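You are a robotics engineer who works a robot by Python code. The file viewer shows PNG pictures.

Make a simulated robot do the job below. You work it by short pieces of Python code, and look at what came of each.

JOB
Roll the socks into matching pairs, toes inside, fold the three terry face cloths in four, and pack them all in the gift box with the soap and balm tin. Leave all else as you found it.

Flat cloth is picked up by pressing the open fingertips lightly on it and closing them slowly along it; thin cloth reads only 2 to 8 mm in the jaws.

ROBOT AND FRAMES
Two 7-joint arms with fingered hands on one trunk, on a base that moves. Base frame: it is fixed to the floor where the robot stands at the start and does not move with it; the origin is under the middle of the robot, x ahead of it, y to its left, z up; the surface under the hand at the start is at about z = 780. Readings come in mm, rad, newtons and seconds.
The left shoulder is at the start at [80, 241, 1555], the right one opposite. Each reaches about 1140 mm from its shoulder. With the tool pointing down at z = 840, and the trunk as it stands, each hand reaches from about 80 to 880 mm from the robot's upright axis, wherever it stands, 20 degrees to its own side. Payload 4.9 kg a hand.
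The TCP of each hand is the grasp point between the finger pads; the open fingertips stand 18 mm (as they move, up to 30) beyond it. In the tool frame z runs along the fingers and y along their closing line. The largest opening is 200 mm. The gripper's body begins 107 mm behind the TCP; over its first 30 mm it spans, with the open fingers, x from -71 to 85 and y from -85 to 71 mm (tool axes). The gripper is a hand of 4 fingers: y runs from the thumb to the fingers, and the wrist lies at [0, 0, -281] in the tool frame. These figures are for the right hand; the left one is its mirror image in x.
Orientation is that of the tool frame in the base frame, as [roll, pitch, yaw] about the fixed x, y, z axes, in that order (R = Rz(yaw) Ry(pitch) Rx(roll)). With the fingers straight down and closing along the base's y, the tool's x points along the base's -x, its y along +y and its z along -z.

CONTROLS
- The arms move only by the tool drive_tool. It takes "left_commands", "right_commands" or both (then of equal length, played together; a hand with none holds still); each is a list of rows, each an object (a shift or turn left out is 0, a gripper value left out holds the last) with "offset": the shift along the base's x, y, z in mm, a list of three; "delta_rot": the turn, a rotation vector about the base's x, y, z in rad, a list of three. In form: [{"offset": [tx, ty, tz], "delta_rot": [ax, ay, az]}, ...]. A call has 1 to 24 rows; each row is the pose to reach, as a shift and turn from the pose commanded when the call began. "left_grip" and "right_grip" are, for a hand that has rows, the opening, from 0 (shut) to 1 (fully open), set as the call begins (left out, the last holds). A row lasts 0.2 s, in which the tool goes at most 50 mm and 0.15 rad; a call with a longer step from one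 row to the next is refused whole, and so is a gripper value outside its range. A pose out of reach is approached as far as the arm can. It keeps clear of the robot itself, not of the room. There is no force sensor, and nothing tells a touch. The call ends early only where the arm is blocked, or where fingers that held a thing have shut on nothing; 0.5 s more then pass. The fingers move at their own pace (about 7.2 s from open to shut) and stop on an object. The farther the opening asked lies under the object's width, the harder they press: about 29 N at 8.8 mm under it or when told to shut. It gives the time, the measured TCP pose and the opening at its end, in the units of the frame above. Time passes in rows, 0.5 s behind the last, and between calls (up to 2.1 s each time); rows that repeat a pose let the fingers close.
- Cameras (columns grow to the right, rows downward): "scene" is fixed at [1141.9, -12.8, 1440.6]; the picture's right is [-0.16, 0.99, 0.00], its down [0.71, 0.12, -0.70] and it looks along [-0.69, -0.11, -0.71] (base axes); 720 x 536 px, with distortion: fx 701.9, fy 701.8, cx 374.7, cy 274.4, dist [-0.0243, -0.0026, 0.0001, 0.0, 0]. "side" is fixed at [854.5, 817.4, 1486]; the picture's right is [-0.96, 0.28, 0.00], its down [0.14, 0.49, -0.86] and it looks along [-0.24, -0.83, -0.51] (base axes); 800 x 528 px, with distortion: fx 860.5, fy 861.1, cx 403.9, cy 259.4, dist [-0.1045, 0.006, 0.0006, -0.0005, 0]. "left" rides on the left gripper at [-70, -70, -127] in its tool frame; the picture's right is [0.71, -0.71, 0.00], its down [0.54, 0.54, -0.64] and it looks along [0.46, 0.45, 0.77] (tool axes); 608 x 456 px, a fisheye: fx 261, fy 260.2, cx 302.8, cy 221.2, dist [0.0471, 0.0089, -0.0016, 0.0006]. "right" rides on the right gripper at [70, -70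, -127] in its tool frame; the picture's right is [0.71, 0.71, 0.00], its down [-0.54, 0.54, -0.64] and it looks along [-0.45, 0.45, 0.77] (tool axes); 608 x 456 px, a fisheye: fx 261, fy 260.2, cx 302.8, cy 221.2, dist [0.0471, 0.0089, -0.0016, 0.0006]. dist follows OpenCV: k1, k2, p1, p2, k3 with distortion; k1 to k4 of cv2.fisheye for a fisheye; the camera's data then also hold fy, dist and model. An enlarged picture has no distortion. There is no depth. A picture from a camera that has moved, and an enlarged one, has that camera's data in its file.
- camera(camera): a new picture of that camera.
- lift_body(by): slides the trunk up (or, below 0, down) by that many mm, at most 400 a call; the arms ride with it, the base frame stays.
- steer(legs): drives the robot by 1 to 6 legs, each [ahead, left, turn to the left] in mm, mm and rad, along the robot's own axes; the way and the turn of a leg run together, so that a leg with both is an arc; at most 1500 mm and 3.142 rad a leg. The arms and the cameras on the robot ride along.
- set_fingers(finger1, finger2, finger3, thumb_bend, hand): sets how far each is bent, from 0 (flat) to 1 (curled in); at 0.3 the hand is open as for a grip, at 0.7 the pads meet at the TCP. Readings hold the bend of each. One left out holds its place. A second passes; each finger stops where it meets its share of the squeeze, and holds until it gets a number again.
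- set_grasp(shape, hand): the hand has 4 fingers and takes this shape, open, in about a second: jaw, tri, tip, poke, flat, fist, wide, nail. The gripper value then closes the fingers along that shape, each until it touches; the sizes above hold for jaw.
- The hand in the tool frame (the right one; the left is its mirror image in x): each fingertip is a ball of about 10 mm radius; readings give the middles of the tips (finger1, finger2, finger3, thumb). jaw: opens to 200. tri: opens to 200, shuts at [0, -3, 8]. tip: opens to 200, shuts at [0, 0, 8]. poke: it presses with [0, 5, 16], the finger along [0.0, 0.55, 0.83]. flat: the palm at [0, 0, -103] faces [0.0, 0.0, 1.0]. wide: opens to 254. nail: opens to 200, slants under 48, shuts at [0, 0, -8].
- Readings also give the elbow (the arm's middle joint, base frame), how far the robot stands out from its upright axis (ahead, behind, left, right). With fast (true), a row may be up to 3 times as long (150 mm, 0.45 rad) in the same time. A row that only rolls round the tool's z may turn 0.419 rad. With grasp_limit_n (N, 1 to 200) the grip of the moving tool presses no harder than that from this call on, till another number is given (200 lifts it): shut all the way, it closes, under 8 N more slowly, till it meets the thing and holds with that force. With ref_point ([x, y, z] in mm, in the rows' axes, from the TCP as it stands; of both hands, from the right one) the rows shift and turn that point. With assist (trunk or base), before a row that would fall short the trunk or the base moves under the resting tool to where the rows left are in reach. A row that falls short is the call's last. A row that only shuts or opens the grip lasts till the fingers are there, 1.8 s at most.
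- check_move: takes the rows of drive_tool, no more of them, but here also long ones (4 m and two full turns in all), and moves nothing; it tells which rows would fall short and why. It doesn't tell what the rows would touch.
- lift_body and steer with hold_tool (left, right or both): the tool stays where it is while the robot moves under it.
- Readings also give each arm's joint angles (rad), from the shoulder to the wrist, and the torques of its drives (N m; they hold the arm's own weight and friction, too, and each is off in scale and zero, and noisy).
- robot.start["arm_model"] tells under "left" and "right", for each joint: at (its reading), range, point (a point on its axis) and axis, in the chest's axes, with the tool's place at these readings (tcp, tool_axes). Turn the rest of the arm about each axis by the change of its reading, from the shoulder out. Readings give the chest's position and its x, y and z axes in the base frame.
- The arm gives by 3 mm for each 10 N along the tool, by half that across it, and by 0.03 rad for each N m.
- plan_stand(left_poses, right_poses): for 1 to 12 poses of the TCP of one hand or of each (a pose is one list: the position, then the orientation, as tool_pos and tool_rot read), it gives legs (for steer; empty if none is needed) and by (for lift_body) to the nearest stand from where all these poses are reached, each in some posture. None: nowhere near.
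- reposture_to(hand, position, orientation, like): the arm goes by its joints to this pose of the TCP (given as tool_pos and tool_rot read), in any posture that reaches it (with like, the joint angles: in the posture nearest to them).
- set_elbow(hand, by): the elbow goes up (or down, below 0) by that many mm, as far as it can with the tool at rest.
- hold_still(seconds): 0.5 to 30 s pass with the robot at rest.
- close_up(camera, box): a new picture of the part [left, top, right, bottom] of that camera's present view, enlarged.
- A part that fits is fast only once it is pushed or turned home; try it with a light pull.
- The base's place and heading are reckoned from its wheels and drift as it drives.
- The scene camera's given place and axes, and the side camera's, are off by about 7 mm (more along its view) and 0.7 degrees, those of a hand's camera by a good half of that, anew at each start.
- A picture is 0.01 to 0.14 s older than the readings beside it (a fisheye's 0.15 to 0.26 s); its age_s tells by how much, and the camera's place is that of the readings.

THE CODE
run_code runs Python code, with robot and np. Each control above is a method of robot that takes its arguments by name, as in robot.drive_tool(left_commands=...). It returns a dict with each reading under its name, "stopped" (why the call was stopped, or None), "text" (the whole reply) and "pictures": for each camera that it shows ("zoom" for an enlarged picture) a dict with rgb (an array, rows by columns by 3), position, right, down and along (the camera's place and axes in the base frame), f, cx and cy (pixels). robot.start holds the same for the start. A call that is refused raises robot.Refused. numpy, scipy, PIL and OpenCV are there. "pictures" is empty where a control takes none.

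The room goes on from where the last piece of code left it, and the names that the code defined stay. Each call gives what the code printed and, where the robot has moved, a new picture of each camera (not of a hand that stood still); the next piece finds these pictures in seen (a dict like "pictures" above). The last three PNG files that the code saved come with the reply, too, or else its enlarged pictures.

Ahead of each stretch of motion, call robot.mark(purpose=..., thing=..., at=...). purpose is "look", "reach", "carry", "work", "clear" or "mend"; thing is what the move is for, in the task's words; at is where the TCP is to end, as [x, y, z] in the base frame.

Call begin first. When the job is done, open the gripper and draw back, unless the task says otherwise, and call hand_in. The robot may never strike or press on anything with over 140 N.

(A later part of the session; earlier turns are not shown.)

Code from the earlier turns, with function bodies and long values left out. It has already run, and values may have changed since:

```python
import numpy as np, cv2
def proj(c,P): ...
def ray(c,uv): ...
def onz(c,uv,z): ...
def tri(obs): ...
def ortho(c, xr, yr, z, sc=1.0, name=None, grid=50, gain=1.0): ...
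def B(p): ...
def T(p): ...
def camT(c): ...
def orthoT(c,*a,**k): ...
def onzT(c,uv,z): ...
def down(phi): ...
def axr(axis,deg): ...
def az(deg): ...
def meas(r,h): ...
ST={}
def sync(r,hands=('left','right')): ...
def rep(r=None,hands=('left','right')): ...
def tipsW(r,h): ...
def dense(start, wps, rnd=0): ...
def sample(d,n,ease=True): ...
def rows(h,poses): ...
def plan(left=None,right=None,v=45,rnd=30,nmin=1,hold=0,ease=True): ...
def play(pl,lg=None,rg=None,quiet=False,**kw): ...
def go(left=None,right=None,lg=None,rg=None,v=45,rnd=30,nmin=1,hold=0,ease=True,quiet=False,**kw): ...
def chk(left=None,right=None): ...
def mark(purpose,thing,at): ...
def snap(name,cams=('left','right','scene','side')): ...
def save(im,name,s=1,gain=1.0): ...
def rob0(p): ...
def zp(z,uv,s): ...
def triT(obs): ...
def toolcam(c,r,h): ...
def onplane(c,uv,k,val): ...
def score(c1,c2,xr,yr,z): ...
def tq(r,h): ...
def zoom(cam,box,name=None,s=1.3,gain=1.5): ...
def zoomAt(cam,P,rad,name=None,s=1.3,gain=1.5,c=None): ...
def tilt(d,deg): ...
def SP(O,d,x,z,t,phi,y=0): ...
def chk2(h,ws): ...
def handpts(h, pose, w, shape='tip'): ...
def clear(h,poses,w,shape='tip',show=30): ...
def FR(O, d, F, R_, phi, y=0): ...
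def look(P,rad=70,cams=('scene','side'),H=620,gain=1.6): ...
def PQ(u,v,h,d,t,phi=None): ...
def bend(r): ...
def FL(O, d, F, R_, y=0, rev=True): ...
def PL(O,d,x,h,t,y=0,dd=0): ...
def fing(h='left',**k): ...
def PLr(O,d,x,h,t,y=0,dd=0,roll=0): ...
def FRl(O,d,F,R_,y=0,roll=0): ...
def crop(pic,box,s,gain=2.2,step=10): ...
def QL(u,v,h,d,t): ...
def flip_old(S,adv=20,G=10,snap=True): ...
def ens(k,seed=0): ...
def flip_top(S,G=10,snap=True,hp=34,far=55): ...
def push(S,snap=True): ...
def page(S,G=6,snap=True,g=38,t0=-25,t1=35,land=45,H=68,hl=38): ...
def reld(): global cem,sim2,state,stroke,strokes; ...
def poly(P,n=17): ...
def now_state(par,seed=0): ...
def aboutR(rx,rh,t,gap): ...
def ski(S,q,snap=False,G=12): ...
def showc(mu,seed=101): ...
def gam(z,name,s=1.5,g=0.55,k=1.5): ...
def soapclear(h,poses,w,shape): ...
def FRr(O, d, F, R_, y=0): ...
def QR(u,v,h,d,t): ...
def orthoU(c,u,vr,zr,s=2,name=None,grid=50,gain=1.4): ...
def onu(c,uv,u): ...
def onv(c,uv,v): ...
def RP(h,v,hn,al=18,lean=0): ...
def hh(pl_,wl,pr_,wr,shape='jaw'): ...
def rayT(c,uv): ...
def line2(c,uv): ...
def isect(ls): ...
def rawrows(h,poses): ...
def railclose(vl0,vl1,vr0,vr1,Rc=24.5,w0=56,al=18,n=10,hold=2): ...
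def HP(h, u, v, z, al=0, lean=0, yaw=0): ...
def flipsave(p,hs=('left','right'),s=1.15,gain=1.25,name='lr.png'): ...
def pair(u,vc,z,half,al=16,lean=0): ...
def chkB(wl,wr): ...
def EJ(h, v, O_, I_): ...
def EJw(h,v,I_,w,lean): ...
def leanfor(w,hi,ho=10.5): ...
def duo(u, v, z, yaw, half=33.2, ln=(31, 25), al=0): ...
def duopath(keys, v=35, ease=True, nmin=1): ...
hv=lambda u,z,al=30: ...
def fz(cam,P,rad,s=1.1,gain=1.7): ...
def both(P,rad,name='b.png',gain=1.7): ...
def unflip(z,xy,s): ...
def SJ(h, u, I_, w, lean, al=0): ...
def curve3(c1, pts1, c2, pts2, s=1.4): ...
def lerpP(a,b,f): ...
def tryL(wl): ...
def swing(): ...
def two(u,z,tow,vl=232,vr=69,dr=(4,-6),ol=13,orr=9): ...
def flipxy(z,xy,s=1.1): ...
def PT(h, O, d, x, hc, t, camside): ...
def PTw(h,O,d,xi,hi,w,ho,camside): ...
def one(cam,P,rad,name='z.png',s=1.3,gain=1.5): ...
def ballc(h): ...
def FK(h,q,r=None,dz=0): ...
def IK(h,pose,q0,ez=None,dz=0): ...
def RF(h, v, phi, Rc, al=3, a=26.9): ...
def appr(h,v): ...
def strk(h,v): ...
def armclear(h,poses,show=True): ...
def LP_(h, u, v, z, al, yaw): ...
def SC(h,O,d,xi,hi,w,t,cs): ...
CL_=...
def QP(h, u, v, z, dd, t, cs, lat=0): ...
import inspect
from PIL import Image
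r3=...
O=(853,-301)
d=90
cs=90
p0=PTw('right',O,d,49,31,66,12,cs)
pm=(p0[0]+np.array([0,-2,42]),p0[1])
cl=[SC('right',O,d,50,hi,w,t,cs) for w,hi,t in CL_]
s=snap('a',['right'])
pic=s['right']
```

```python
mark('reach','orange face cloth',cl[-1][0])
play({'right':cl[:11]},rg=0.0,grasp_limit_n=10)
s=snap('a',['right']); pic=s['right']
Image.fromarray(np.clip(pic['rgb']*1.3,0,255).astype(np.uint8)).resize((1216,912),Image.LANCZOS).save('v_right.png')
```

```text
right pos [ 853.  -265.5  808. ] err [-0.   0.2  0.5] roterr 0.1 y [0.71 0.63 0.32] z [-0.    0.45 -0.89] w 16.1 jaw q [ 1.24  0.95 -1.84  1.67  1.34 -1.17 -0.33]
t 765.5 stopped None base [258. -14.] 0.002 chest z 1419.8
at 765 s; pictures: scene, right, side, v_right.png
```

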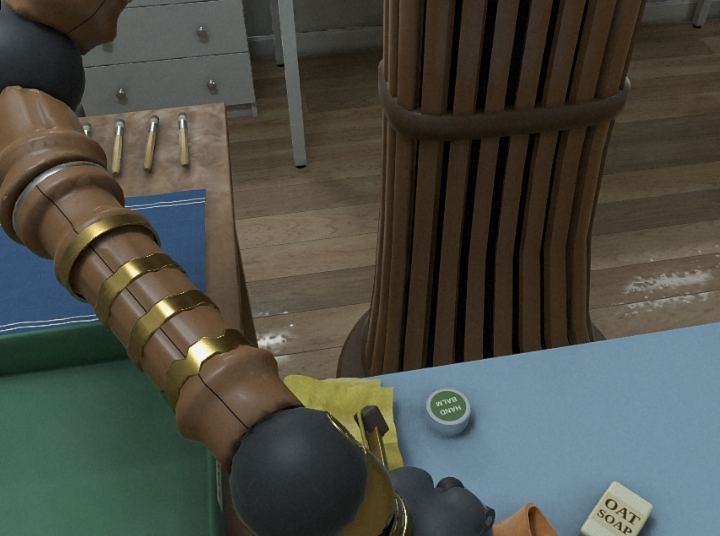

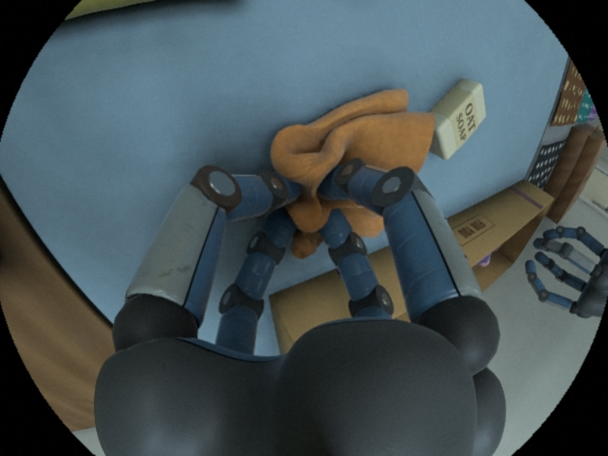

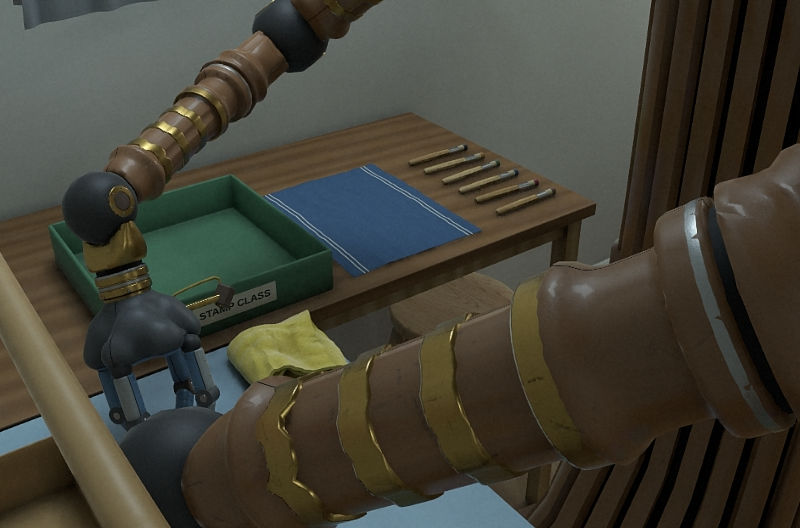

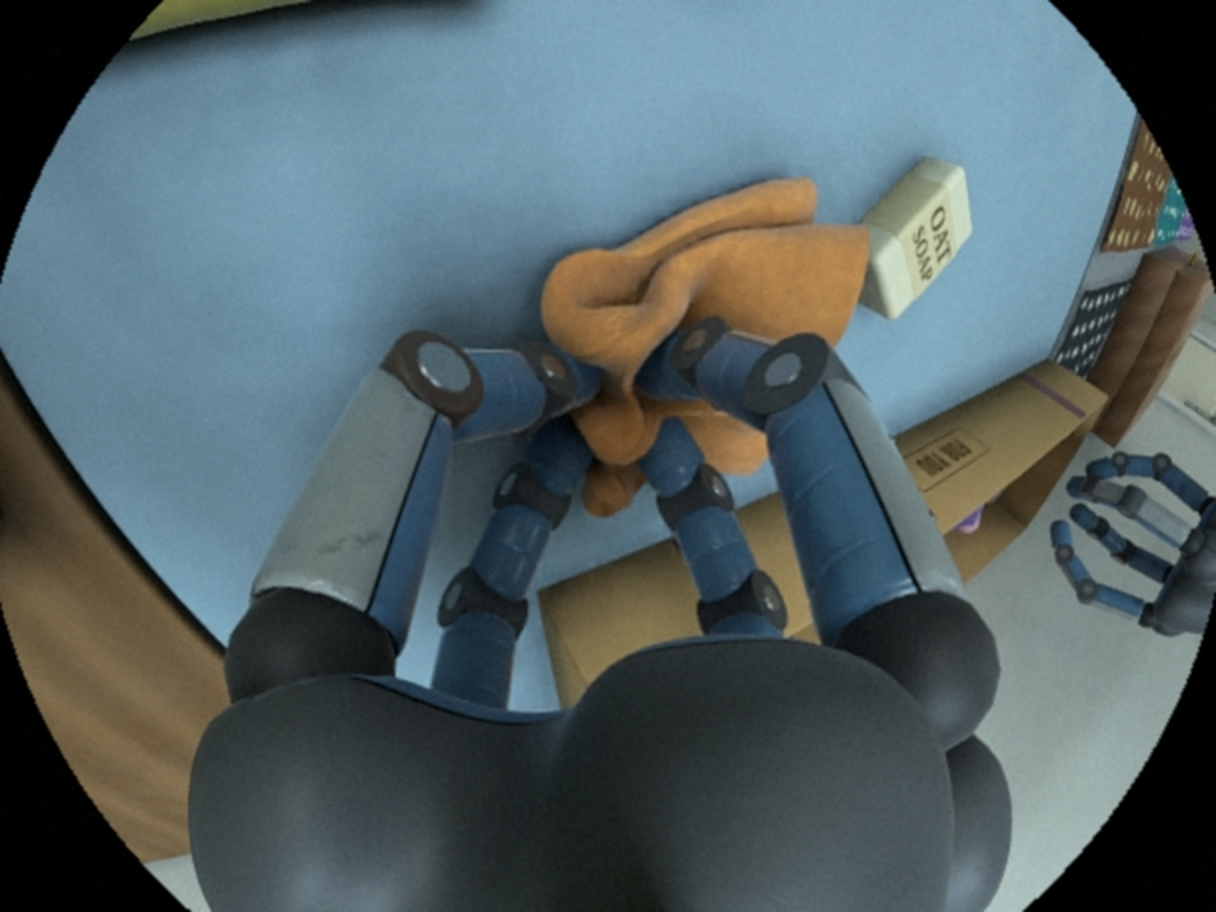

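```python
print(np.round(ballc('right'),1))
V=-116
oc=[QP('right',853,-252,840,90,25,90),QP('right',853,-232,900,84,24,90),QP('right',865,-205,965,60,26,90),QP('right',915,-160,995,25,32,90),QP('right',1010,-122,996,0,38,90),QP('right',1085,V,965,0,43,90),QP('right',1138,V,924,0,46,90)]
pl=plan(None,oc,v=45)
print(len(pl['right']))
clear('right',pl['right'],16,'jaw'); armclear('right',pl['right']); chk2('right',oc)
print(hh([ST['left']]*len(pl['right']),50,pl['right'],16))
od=[QP('right',1137,V,903,0,47,90),QP('right',1114,V,897,0,46,90),QP('right',1090,V,891,0,44,90),QP('right',1070,V,877,0,36,90),QP('right',1060,V,862,0,28.5,90),QP('right',1053,V,843,0,21,90),QP('right',1048,V,824,0,14.5,90),QP('right',1046,V,812,0,11,90)]
clear('right',od,16,'jaw'); armclear('right',pl['right']+od); chk2('right',oc+od)
```

```text
[ 853.  -262.   800.4]
18
clear {'orange': (-11.9, 0, 2), 'table': (27.4, 0, 2)}
right arm-rail/wall (101.7, 17) ik 0 [ 0.59  0.79 -1.39  1.54  0.16 -1.15  1.72]
right ['every row is in reach']
Traceback (most recent call last):
  File "code337", line 7, in <module>
    print(hh([ST['left']]*len(pl['right']),50,pl['right'],16))
          ~~^^^^^^^^^^^^^^^^^^^^^^^^^^^^^^^^^^^^^^^^^^^^^^^^^
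  File "code173", line 6, in hh
    A,ra,_=handpts('left',pl_,wl,shape); Bq,rb,_=handpts('right',pr_,wr,shape)
           ~~~~~~~^^^^^^^^^^^^^^^^^^^^^
AttributeError: 'tuple' object has no attribute 'apply'
at 766 s; pictures: scene, side
```

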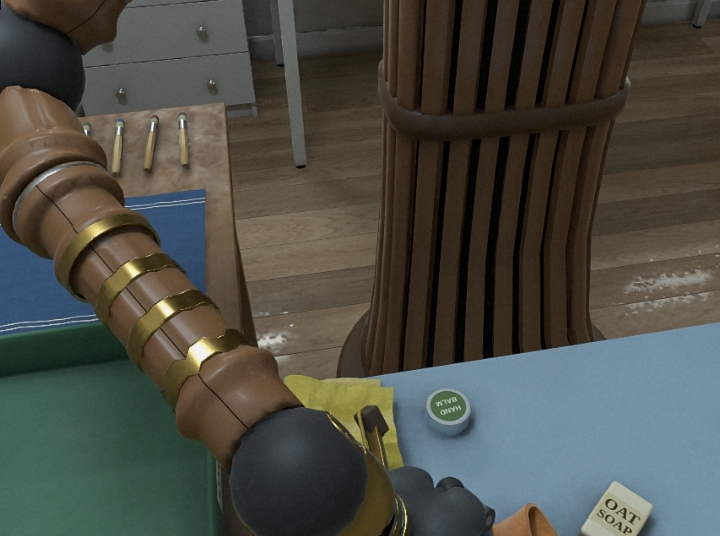

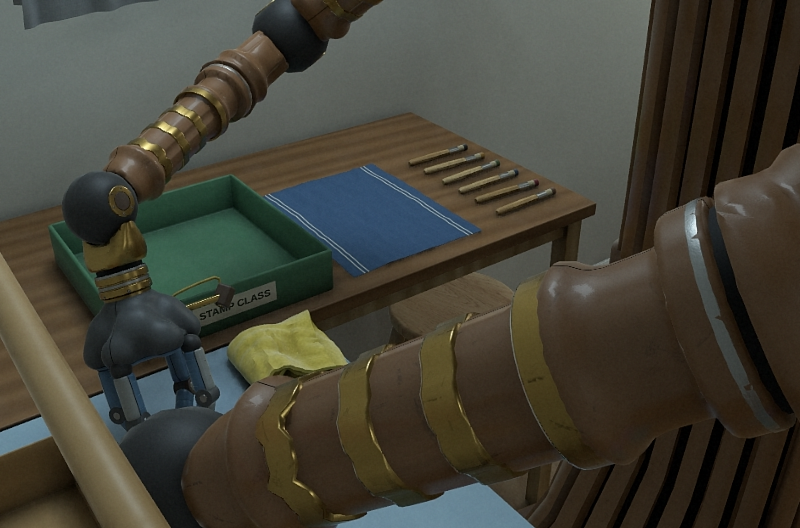

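```python
print([np.round(hh(ST['left'],50,p,16)) for p in pl['right'][-8:]])
od=[QP('right',1137,V,903,0,47,90),QP('right',1114,V,897,0,46,90),QP('right',1090,V,891,0,44,90),QP('right',1070,V,877,0,36,90),QP('right',1060,V,862,0,28.5,90),QP('right',1053,V,843,0,21,90),QP('right',1048,V,824,0,14.5,90),QP('right',1046,V,812,0,11,90)]
clear('right',od,16,'jaw'); armclear('right',pl['right']+od); chk2('right',oc+od)
for p in pl['right']: print(np.round(p[0]))
```

```text
[np.float64(248.0), np.float64(216.0), np.float64(181.0), np.float64(149.0), np.float64(140.0), np.float64(130.0), np.float64(127.0), np.float64(124.0)]
clear {'boxF': (10.1, 7, 2), 'tealB': (18.6, 7, 3), 'table': (19.1, 7, 2)}
right arm-rail/wall (101.7, 17) ik 0 [ 0.44  0.83 -1.29  1.27  0.66 -1.42  1.51]
right ['every row is in reach']
[ 853. -260.  831.]
[ 853. -247.  872.]
[ 853. -234.  909.]
[ 856. -225.  931.]
[ 860. -217.  951.]
[ 864. -208.  970.]
[ 873. -199.  978.]
[ 883. -189.  985.]
[ 893. -179.  991.]
[ 904. -169.  997.]
[ 919. -159. 1002.]
[ 946. -147. 1002.]
[ 973. -135. 1002.]
[1002. -124. 1002.]
[1039. -119.  988.]
[1079. -116.  970.]
[1113. -116.  944.]
[1132. -116.  930.]
at 766 s; pictures: scene, side
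```

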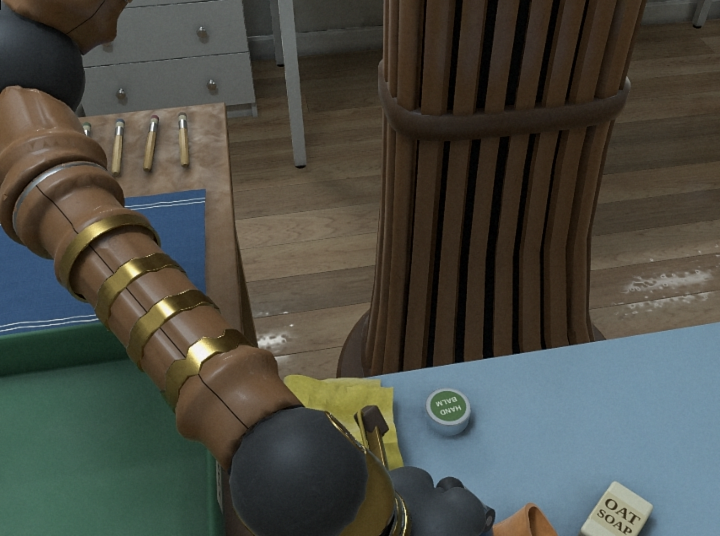

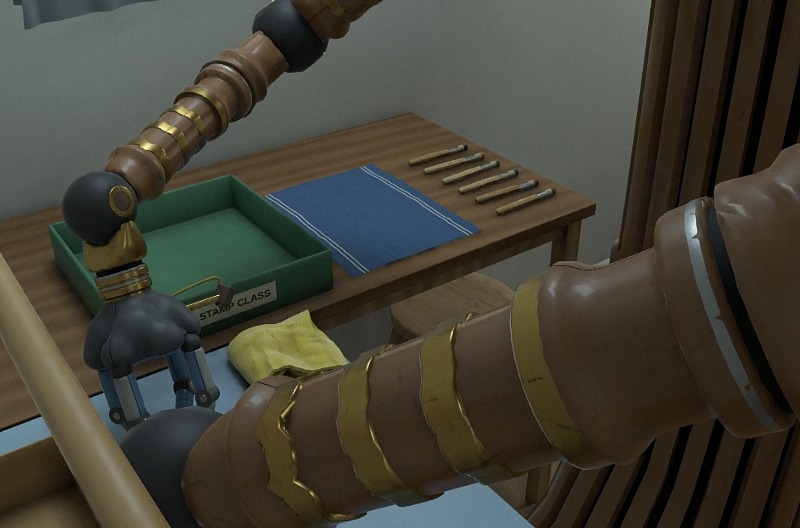

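```python
mark('carry','orange face cloth',(1046,V,812))
play({'right':pl['right']})
s=snap('a',['right','left']); pic=s['right']
Image.fromarray(np.clip(pic['rgb']*1.4,0,255).astype(np.uint8)).resize((1216,912),Image.LANCZOS).save('v_right.png')
one('left',(1120,V,850),120,'z.png',gain=1.8)
```

```text
right pos [1132.9 -115.4  928.9] err [ 0.7  0.6 -0.7] roterr 0.5 y [ 0.49 -0.7   0.51] z [ 0.71 -0.   -0.7 ] w 15.5 jaw q [ 0.6   0.8  -1.41  1.56  0.16 -1.16  1.74]
t 770.4 stopped None base [258. -14.] 0.002 chest z 1420.0
at 770 s; pictures: scene, right, side, v_right.png, z.png
```

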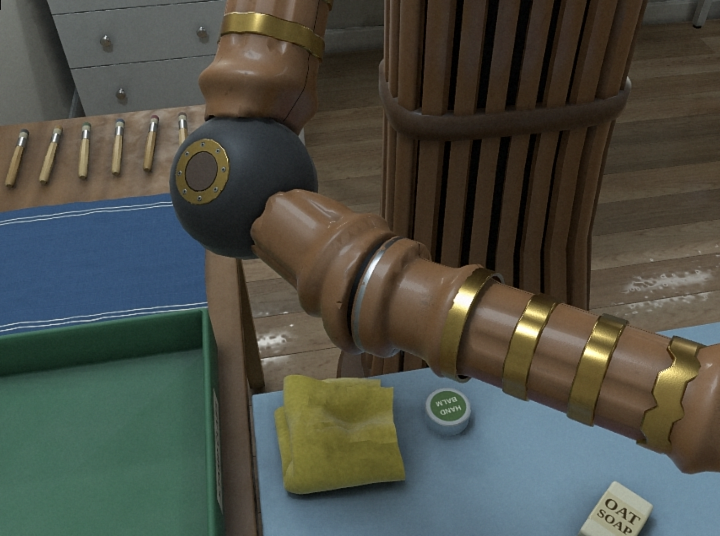

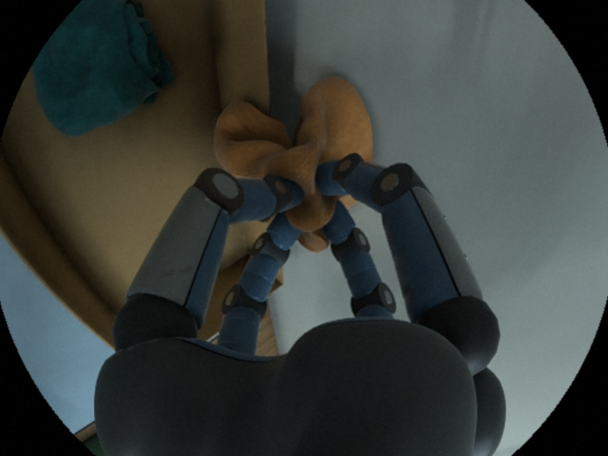

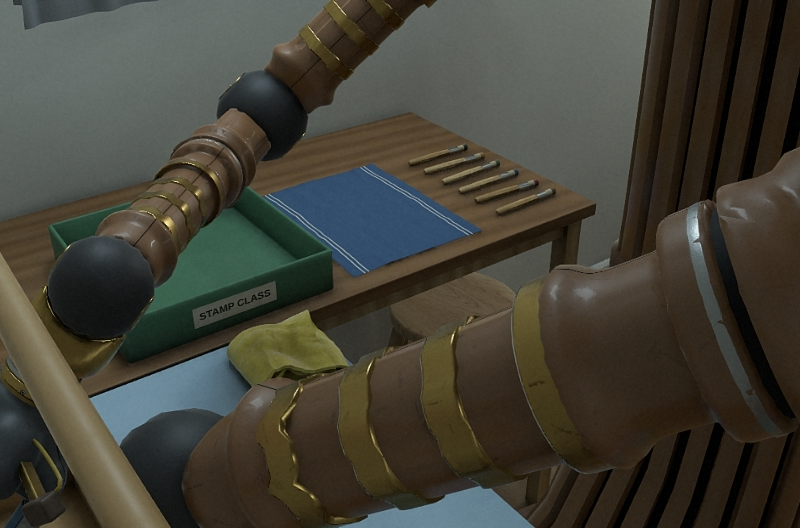

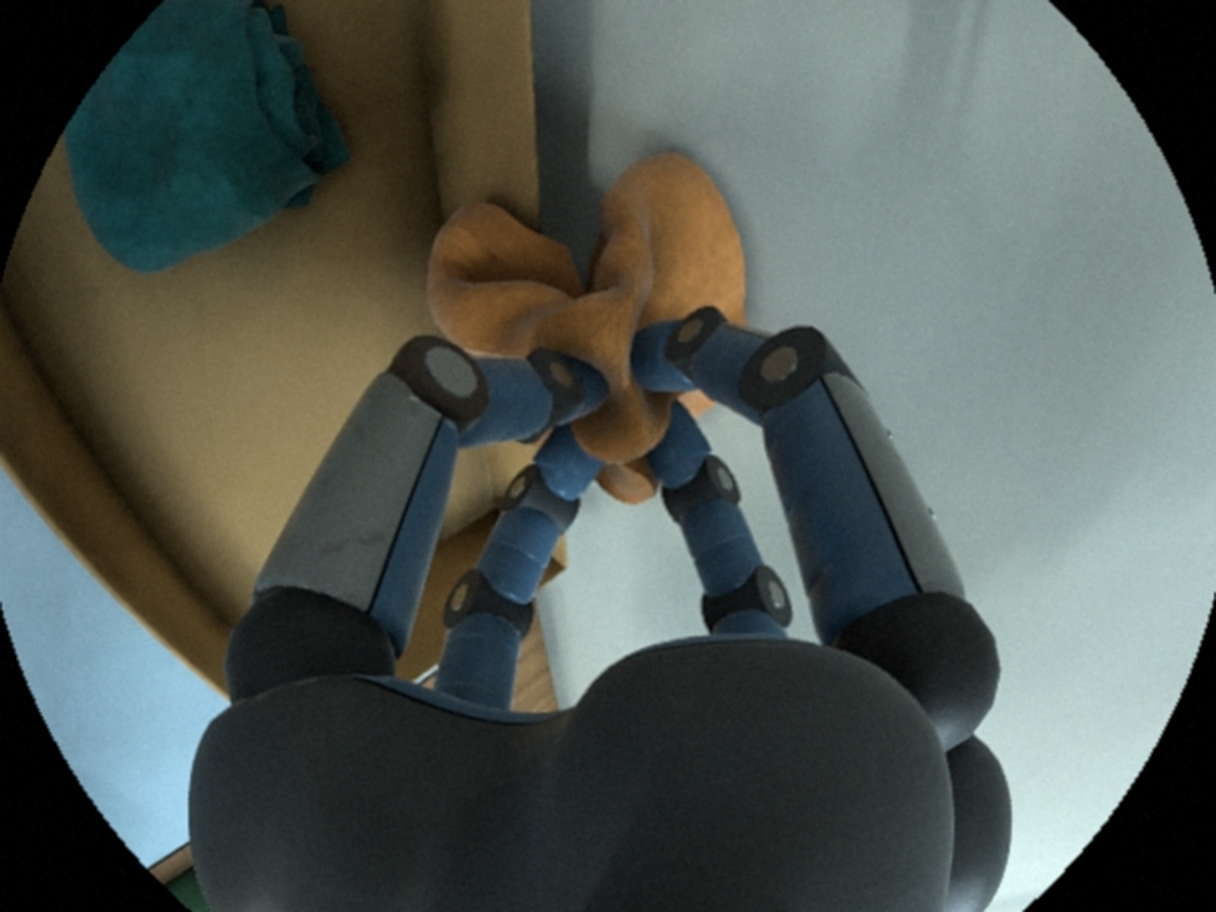

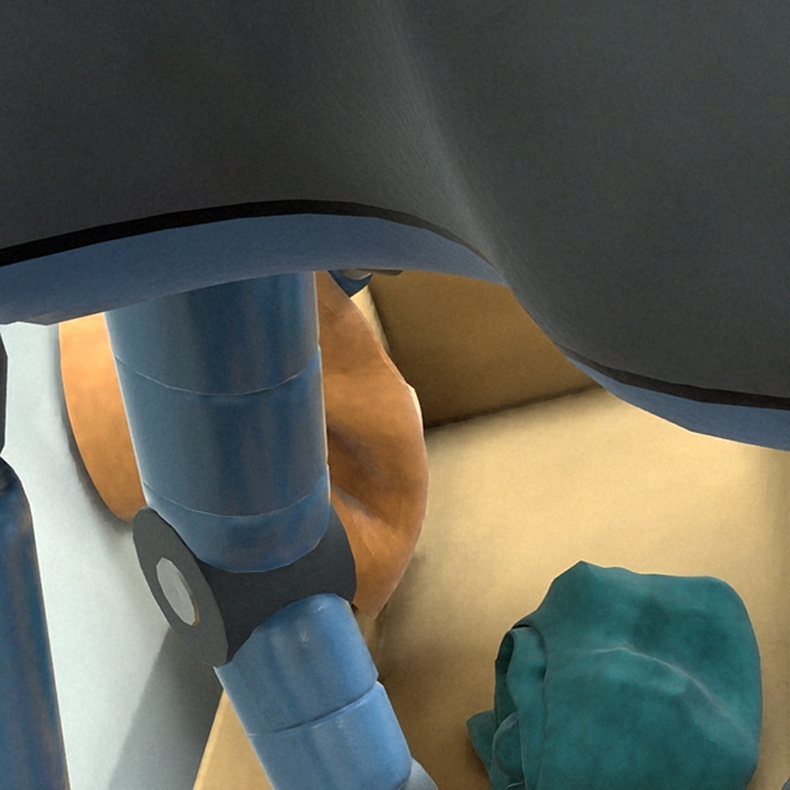

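```python
print(T(np.array(pic['position'])))
for nm,uv in dict(end=(485/2,205/2),bulge=(430/2,285/2),e2=(565/2,248/2),top=(670/2,153/2)).items():
    print(nm,[np.round(onzT(pic,uv,z)).tolist() for z in (790,810,830,850,870,890)])
one('right',(1150,-75,850),70,'z.png',gain=2.2)
```

```text
[1041.89834945  -16.83536227 1017.4       ]
end [[1188.0, -82.0, 790.0], [1175.0, -76.0, 810.0], [1162.0, -71.0, 830.0], [1149.0, -65.0, 850.0], [1136.0, -59.0, 870.0], [1124.0, -54.0, 890.0]]
bulge [[1150.0, -114.0, 790.0], [1141.0, -106.0, 810.0], [1131.0, -97.0, 830.0], [1122.0, -89.0, 850.0], [1112.0, -80.0, 870.0], [1103.0, -72.0, 890.0]]
e2 [[1240.0, -120.0, 790.0], [1223.0, -111.0, 810.0], [1206.0, -102.0, 830.0], [1188.0, -93.0, 850.0], [1171.0, -84.0, 870.0], [1153.0, -74.0, 890.0]]
top [[1336.0, -73.0, 790.0], [1311.0, -68.0, 810.0], [1285.0, -63.0, 830.0], [1259.0, -58.0, 850.0], [1233.0, -53.0, 870.0], [1207.0, -48.0, 890.0]]
at 770 s; pictures: z.png
```

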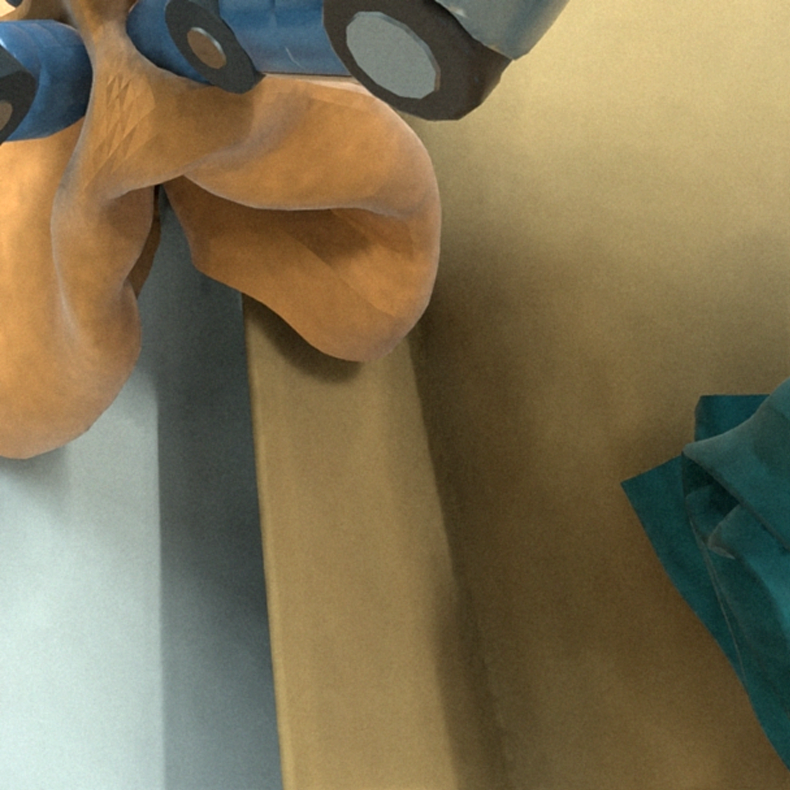

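```python
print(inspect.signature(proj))
for P in [(1115,-178,805),(1130,-178,805),(1150,-178,810),(1155,-178,840),(1115,-116,805),(1140,-116,810)]:
    print(P,np.round(np.array(proj(pic,B(np.array(P,float))))*2))
```

```text
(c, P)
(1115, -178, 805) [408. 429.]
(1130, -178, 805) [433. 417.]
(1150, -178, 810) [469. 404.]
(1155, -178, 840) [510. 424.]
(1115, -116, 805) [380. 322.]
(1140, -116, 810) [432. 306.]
at 770 s; pictures: none, as the robot has not moved
```

```python
od=[QP('right',1127,V,908,0,46,90),QP('right',1117,V,890,0,46,90),QP('right',1104,V,876,0,44,90),QP('right',1084,V,868,0,39,90)]
clear('right',od,16,'jaw')
play({'right':od})
s=snap('a',['right']); pic=s['right']
Image.fromarray(np.clip(pic['rgb']*1.6,0,255).astype(np.uint8)).resize((1216,912),Image.LANCZOS).save('v_right.png')
one('left',(1110,V,830),120,'z.png',gain=1.8)
```

```text
clear {}
right pos [1079.  -115.4  873.8] err [ 0.1  0.6 -0.4] roterr 0.2 y [ 0.55 -0.71  0.44] z [ 0.63  0.   -0.78] w 15.5 jaw q [ 0.65  0.73 -1.46  1.59  0.2  -1.21  1.7 ]
t 771.6 stopped None base [258. -14.] 0.002 chest z 1420.4
at 772 s; pictures: scene, right, side, v_right.png, z.png
```

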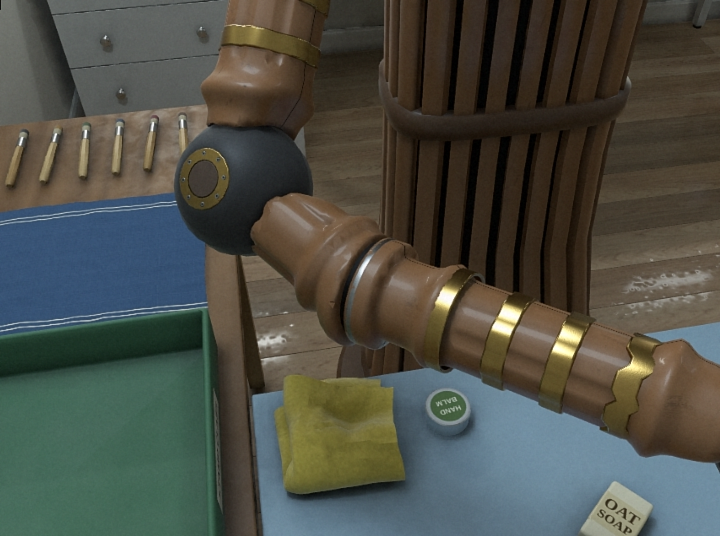

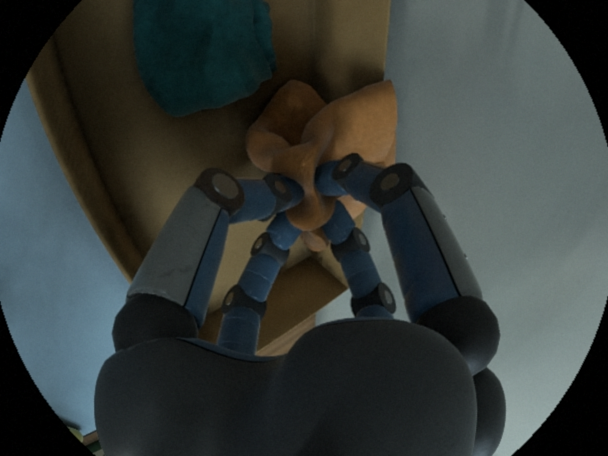

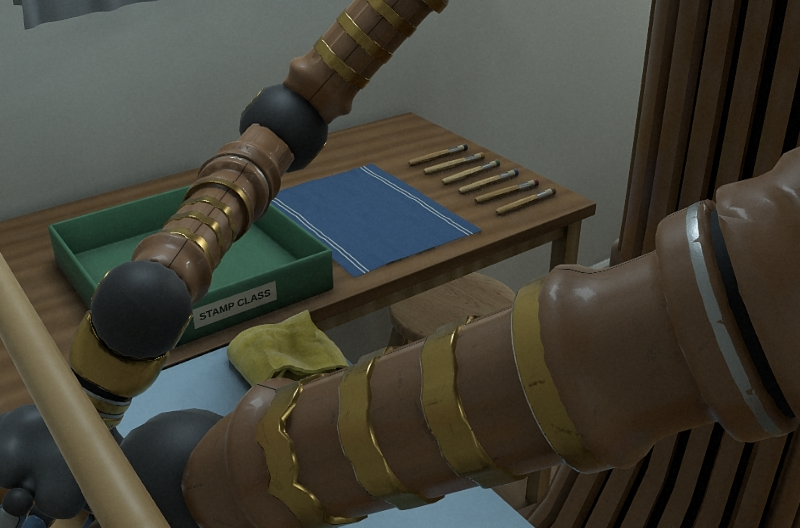

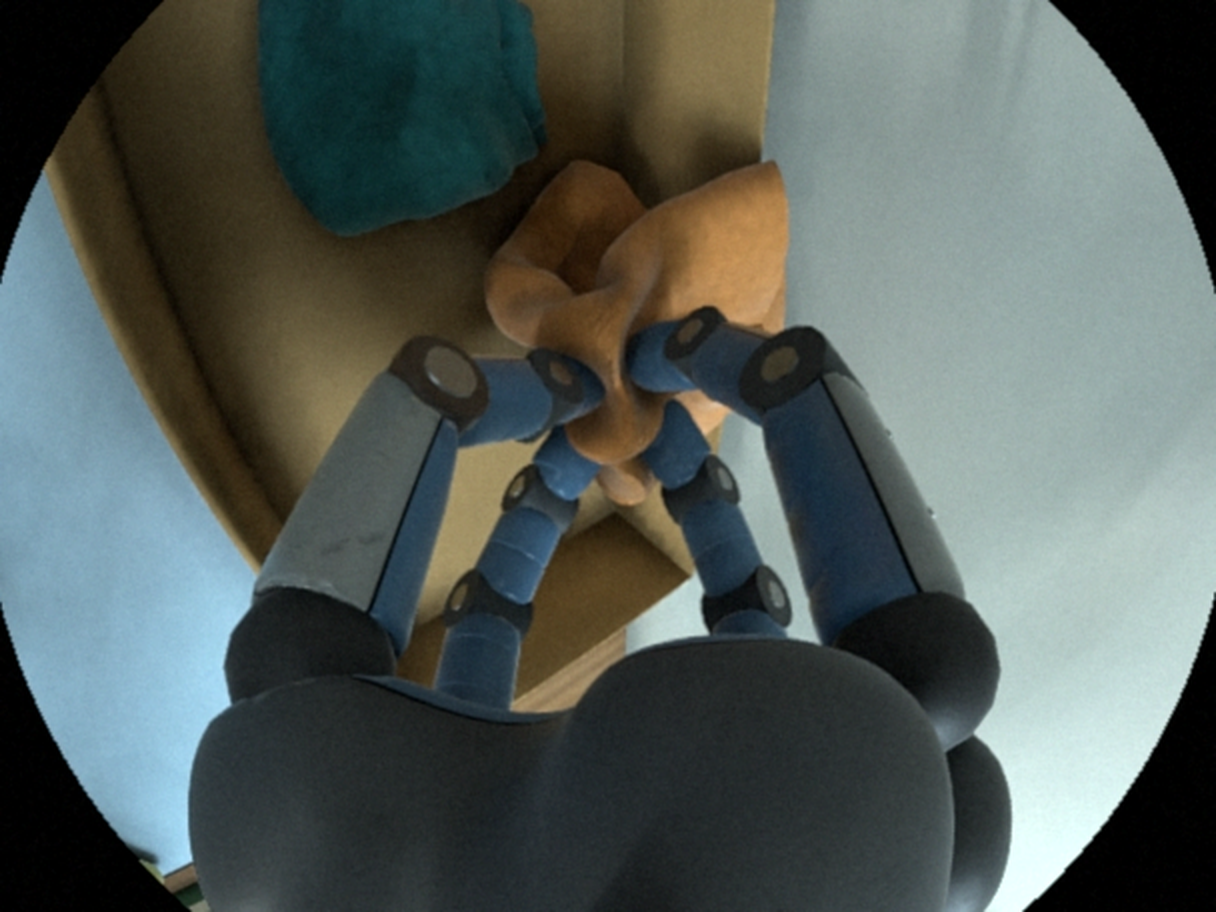

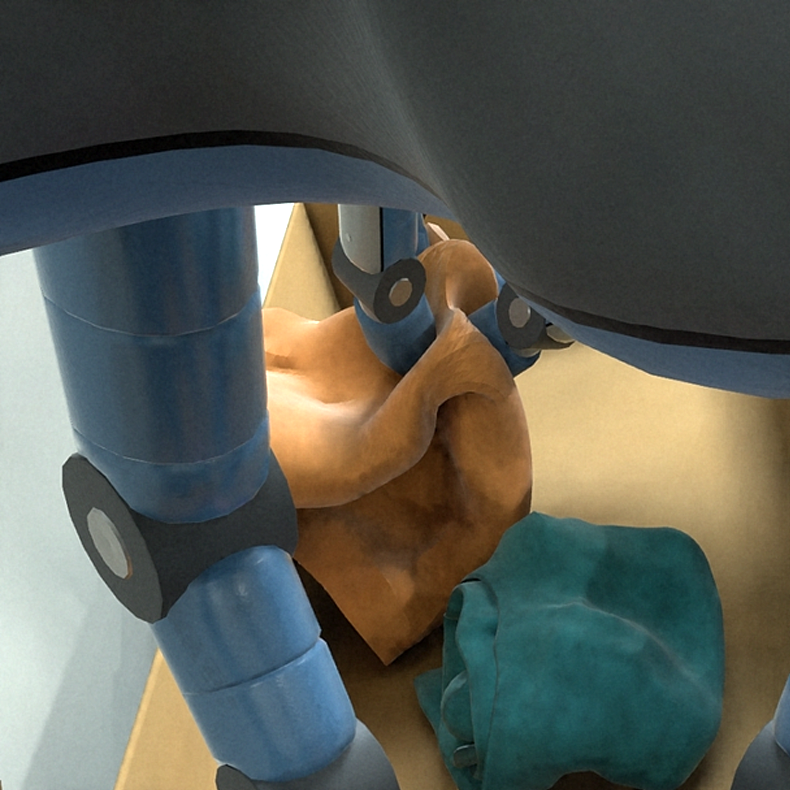

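```python
print([np.round(onzT(pic,(578/2,162/2),z)).tolist() for z in (786,795)])
od=[QP('right',1067,V,858,0,31,90),QP('right',1055,V,843,0,23,90),QP('right',1048,V,826,0,15.5,90),QP('right',1046,V,812,0,11,90)]
clear('right',od,16,'jaw')
play({'right':od})
s=snap('a',['right']); pic=s['right']
Image.fromarray(np.clip(pic['rgb']*1.6,0,255).astype(np.uint8)).resize((1216,912),Image.LANCZOS).save('v_right.png')
one('left',(1090,V,810),120,'z.png',gain=1.8)
```

```text
[[1134.0, -56.0, 786.0], [1128.0, -54.0, 795.0]]
clear {'boxF': (10.1, 3, 2), 'tealB': (18.6, 3, 3), 'table': (19.1, 3, 2)}
right pos [1045.2 -115.1  820.6] err [0.7 0.9 0.7] roterr 0.4 y [ 0.7  -0.7   0.13] z [ 0.19  0.   -0.98] w 15.5 jaw q [ 0.46  0.84 -1.31  1.3   0.67 -1.42  1.53]
t 773.1 stopped None base [258. -14.] 0.002 chest z 1419.8
at 773 s; pictures: scene, right, side, v_right.png, z.png
```

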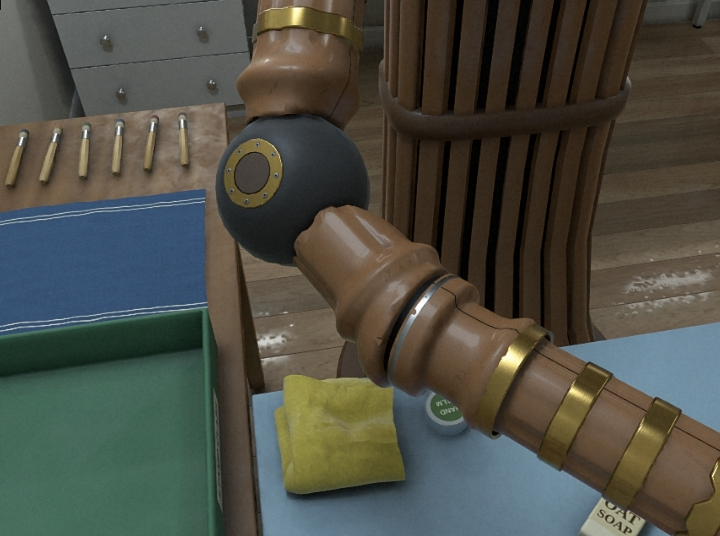

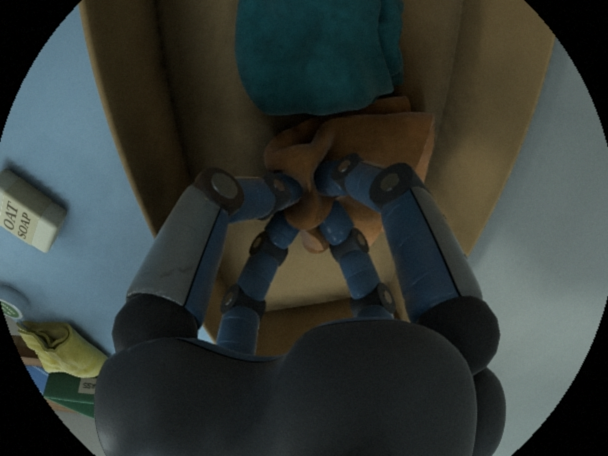

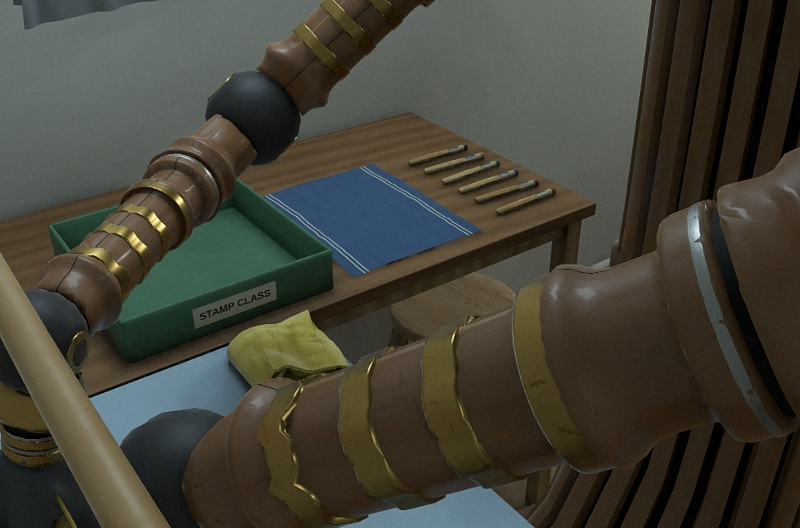

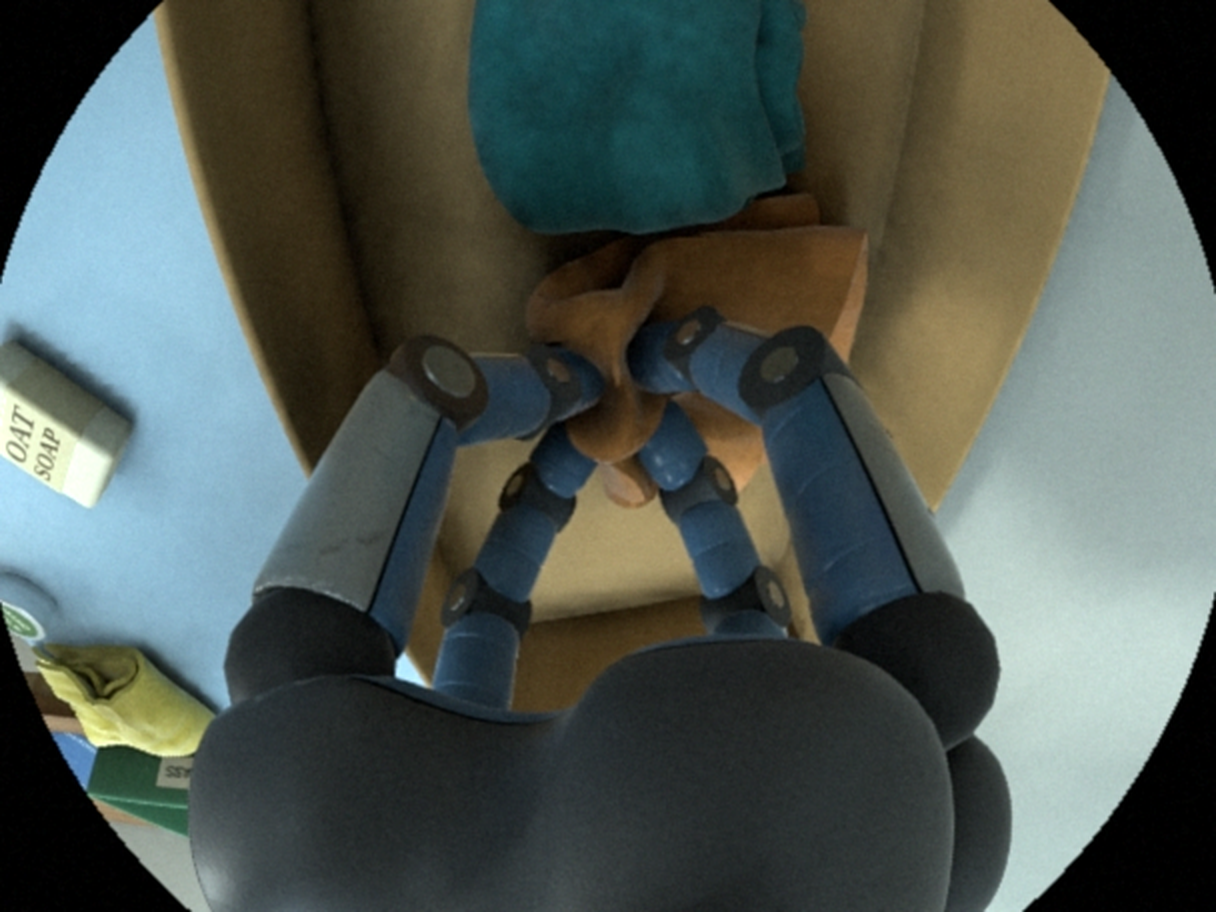

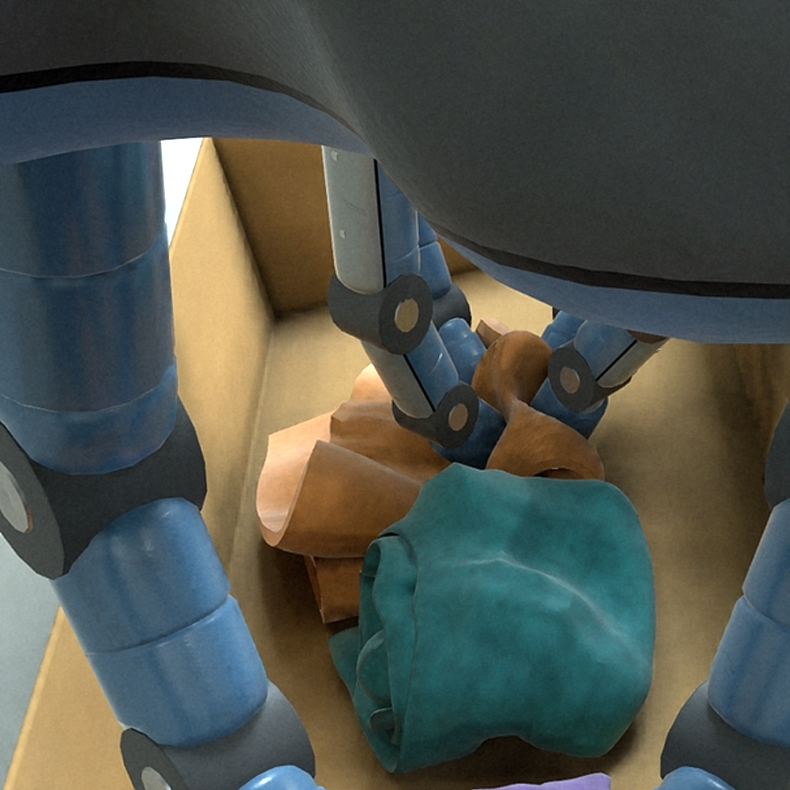

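```python
r3=[QP('right',u,V+dv,z,0,t,90) for u,dv,z,t in ((1046,0,812.5,10.5),(1045,0,813.5,10),(1044,0,815,9),(1043,0,818,8),(1042,0,821,7),(1042,0,826,6),(1042,0,836,6),(1043,-1,854,7),(1043,-3,878,9),(1040,-6,898,12))]
for p,w in zip(r3,[20,25,31,36,42,47,52,52,52,52]): clear('right',[p],w,'jaw')
armclear('right',r3)
mark('clear','orange face cloth',(1040,V-6,898))
play({'right':r3},rg=0.26)
s=snap('a',['right']); pic=s['right']
Image.fromarray(np.clip(pic['rgb']*1.6,0,255).astype(np.uint8)).resize((1216,912),Image.LANCZOS).save('v_right.png')
orthoT(pic,(940,1190),(-290,50),805,2.8,'o.png',20,1.8)
one('left',(1090,V,810),120,'z.png',gain=1.8)
```

```text
clear {'boxF': (9.9, 0, 2), 'tealB': (17.9, 0, 3), 'table': (19.4, 0, 2)}
clear {'boxF': (8.8, 0, 2), 'tealB': (17.5, 0, 3), 'table': (20.2, 0, 2)}
clear {'boxF': (8.4, 0, 2), 'tealB': (17.4, 0, 3), 'table': (21.7, 0, 2)}
clear {'boxF': (9.2, 0, 2), 'tealB': (17.3, 0, 3), 'table': (24.7, 0, 2)}
clear {'boxF': (10.1, 0, 2), 'tealB': (17.5, 0, 3), 'table': (27.8, 0, 2)}
clear {'boxF': (12.6, 0, 2), 'tealB': (17.7, 0, 3)}
clear {'boxF': (15.9, 0, 2), 'tealB': (21.0, 0, 3)}
clear {'boxF': (24.2, 0, 2)}
clear {}
clear {}
right arm-rail/wall (50.5, 9) ik 0 [ 0.51  0.89 -1.29  1.46  0.7  -1.57  1.57]
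right pos [1039.  -121.5  906.1] err [0.7 0.5 0.3] roterr 0.2 y [ 0.69 -0.71  0.15] z [ 0.21 -0.   -0.98] w 52.5 jaw q [ 0.52  0.9  -1.3   1.48  0.71 -1.57  1.58]
t 775.8 stopped None base [258. -14.] 0.002 chest z 1420.5
at 776 s; pictures: scene, right, side, v_right.png, o.png, z.png
```

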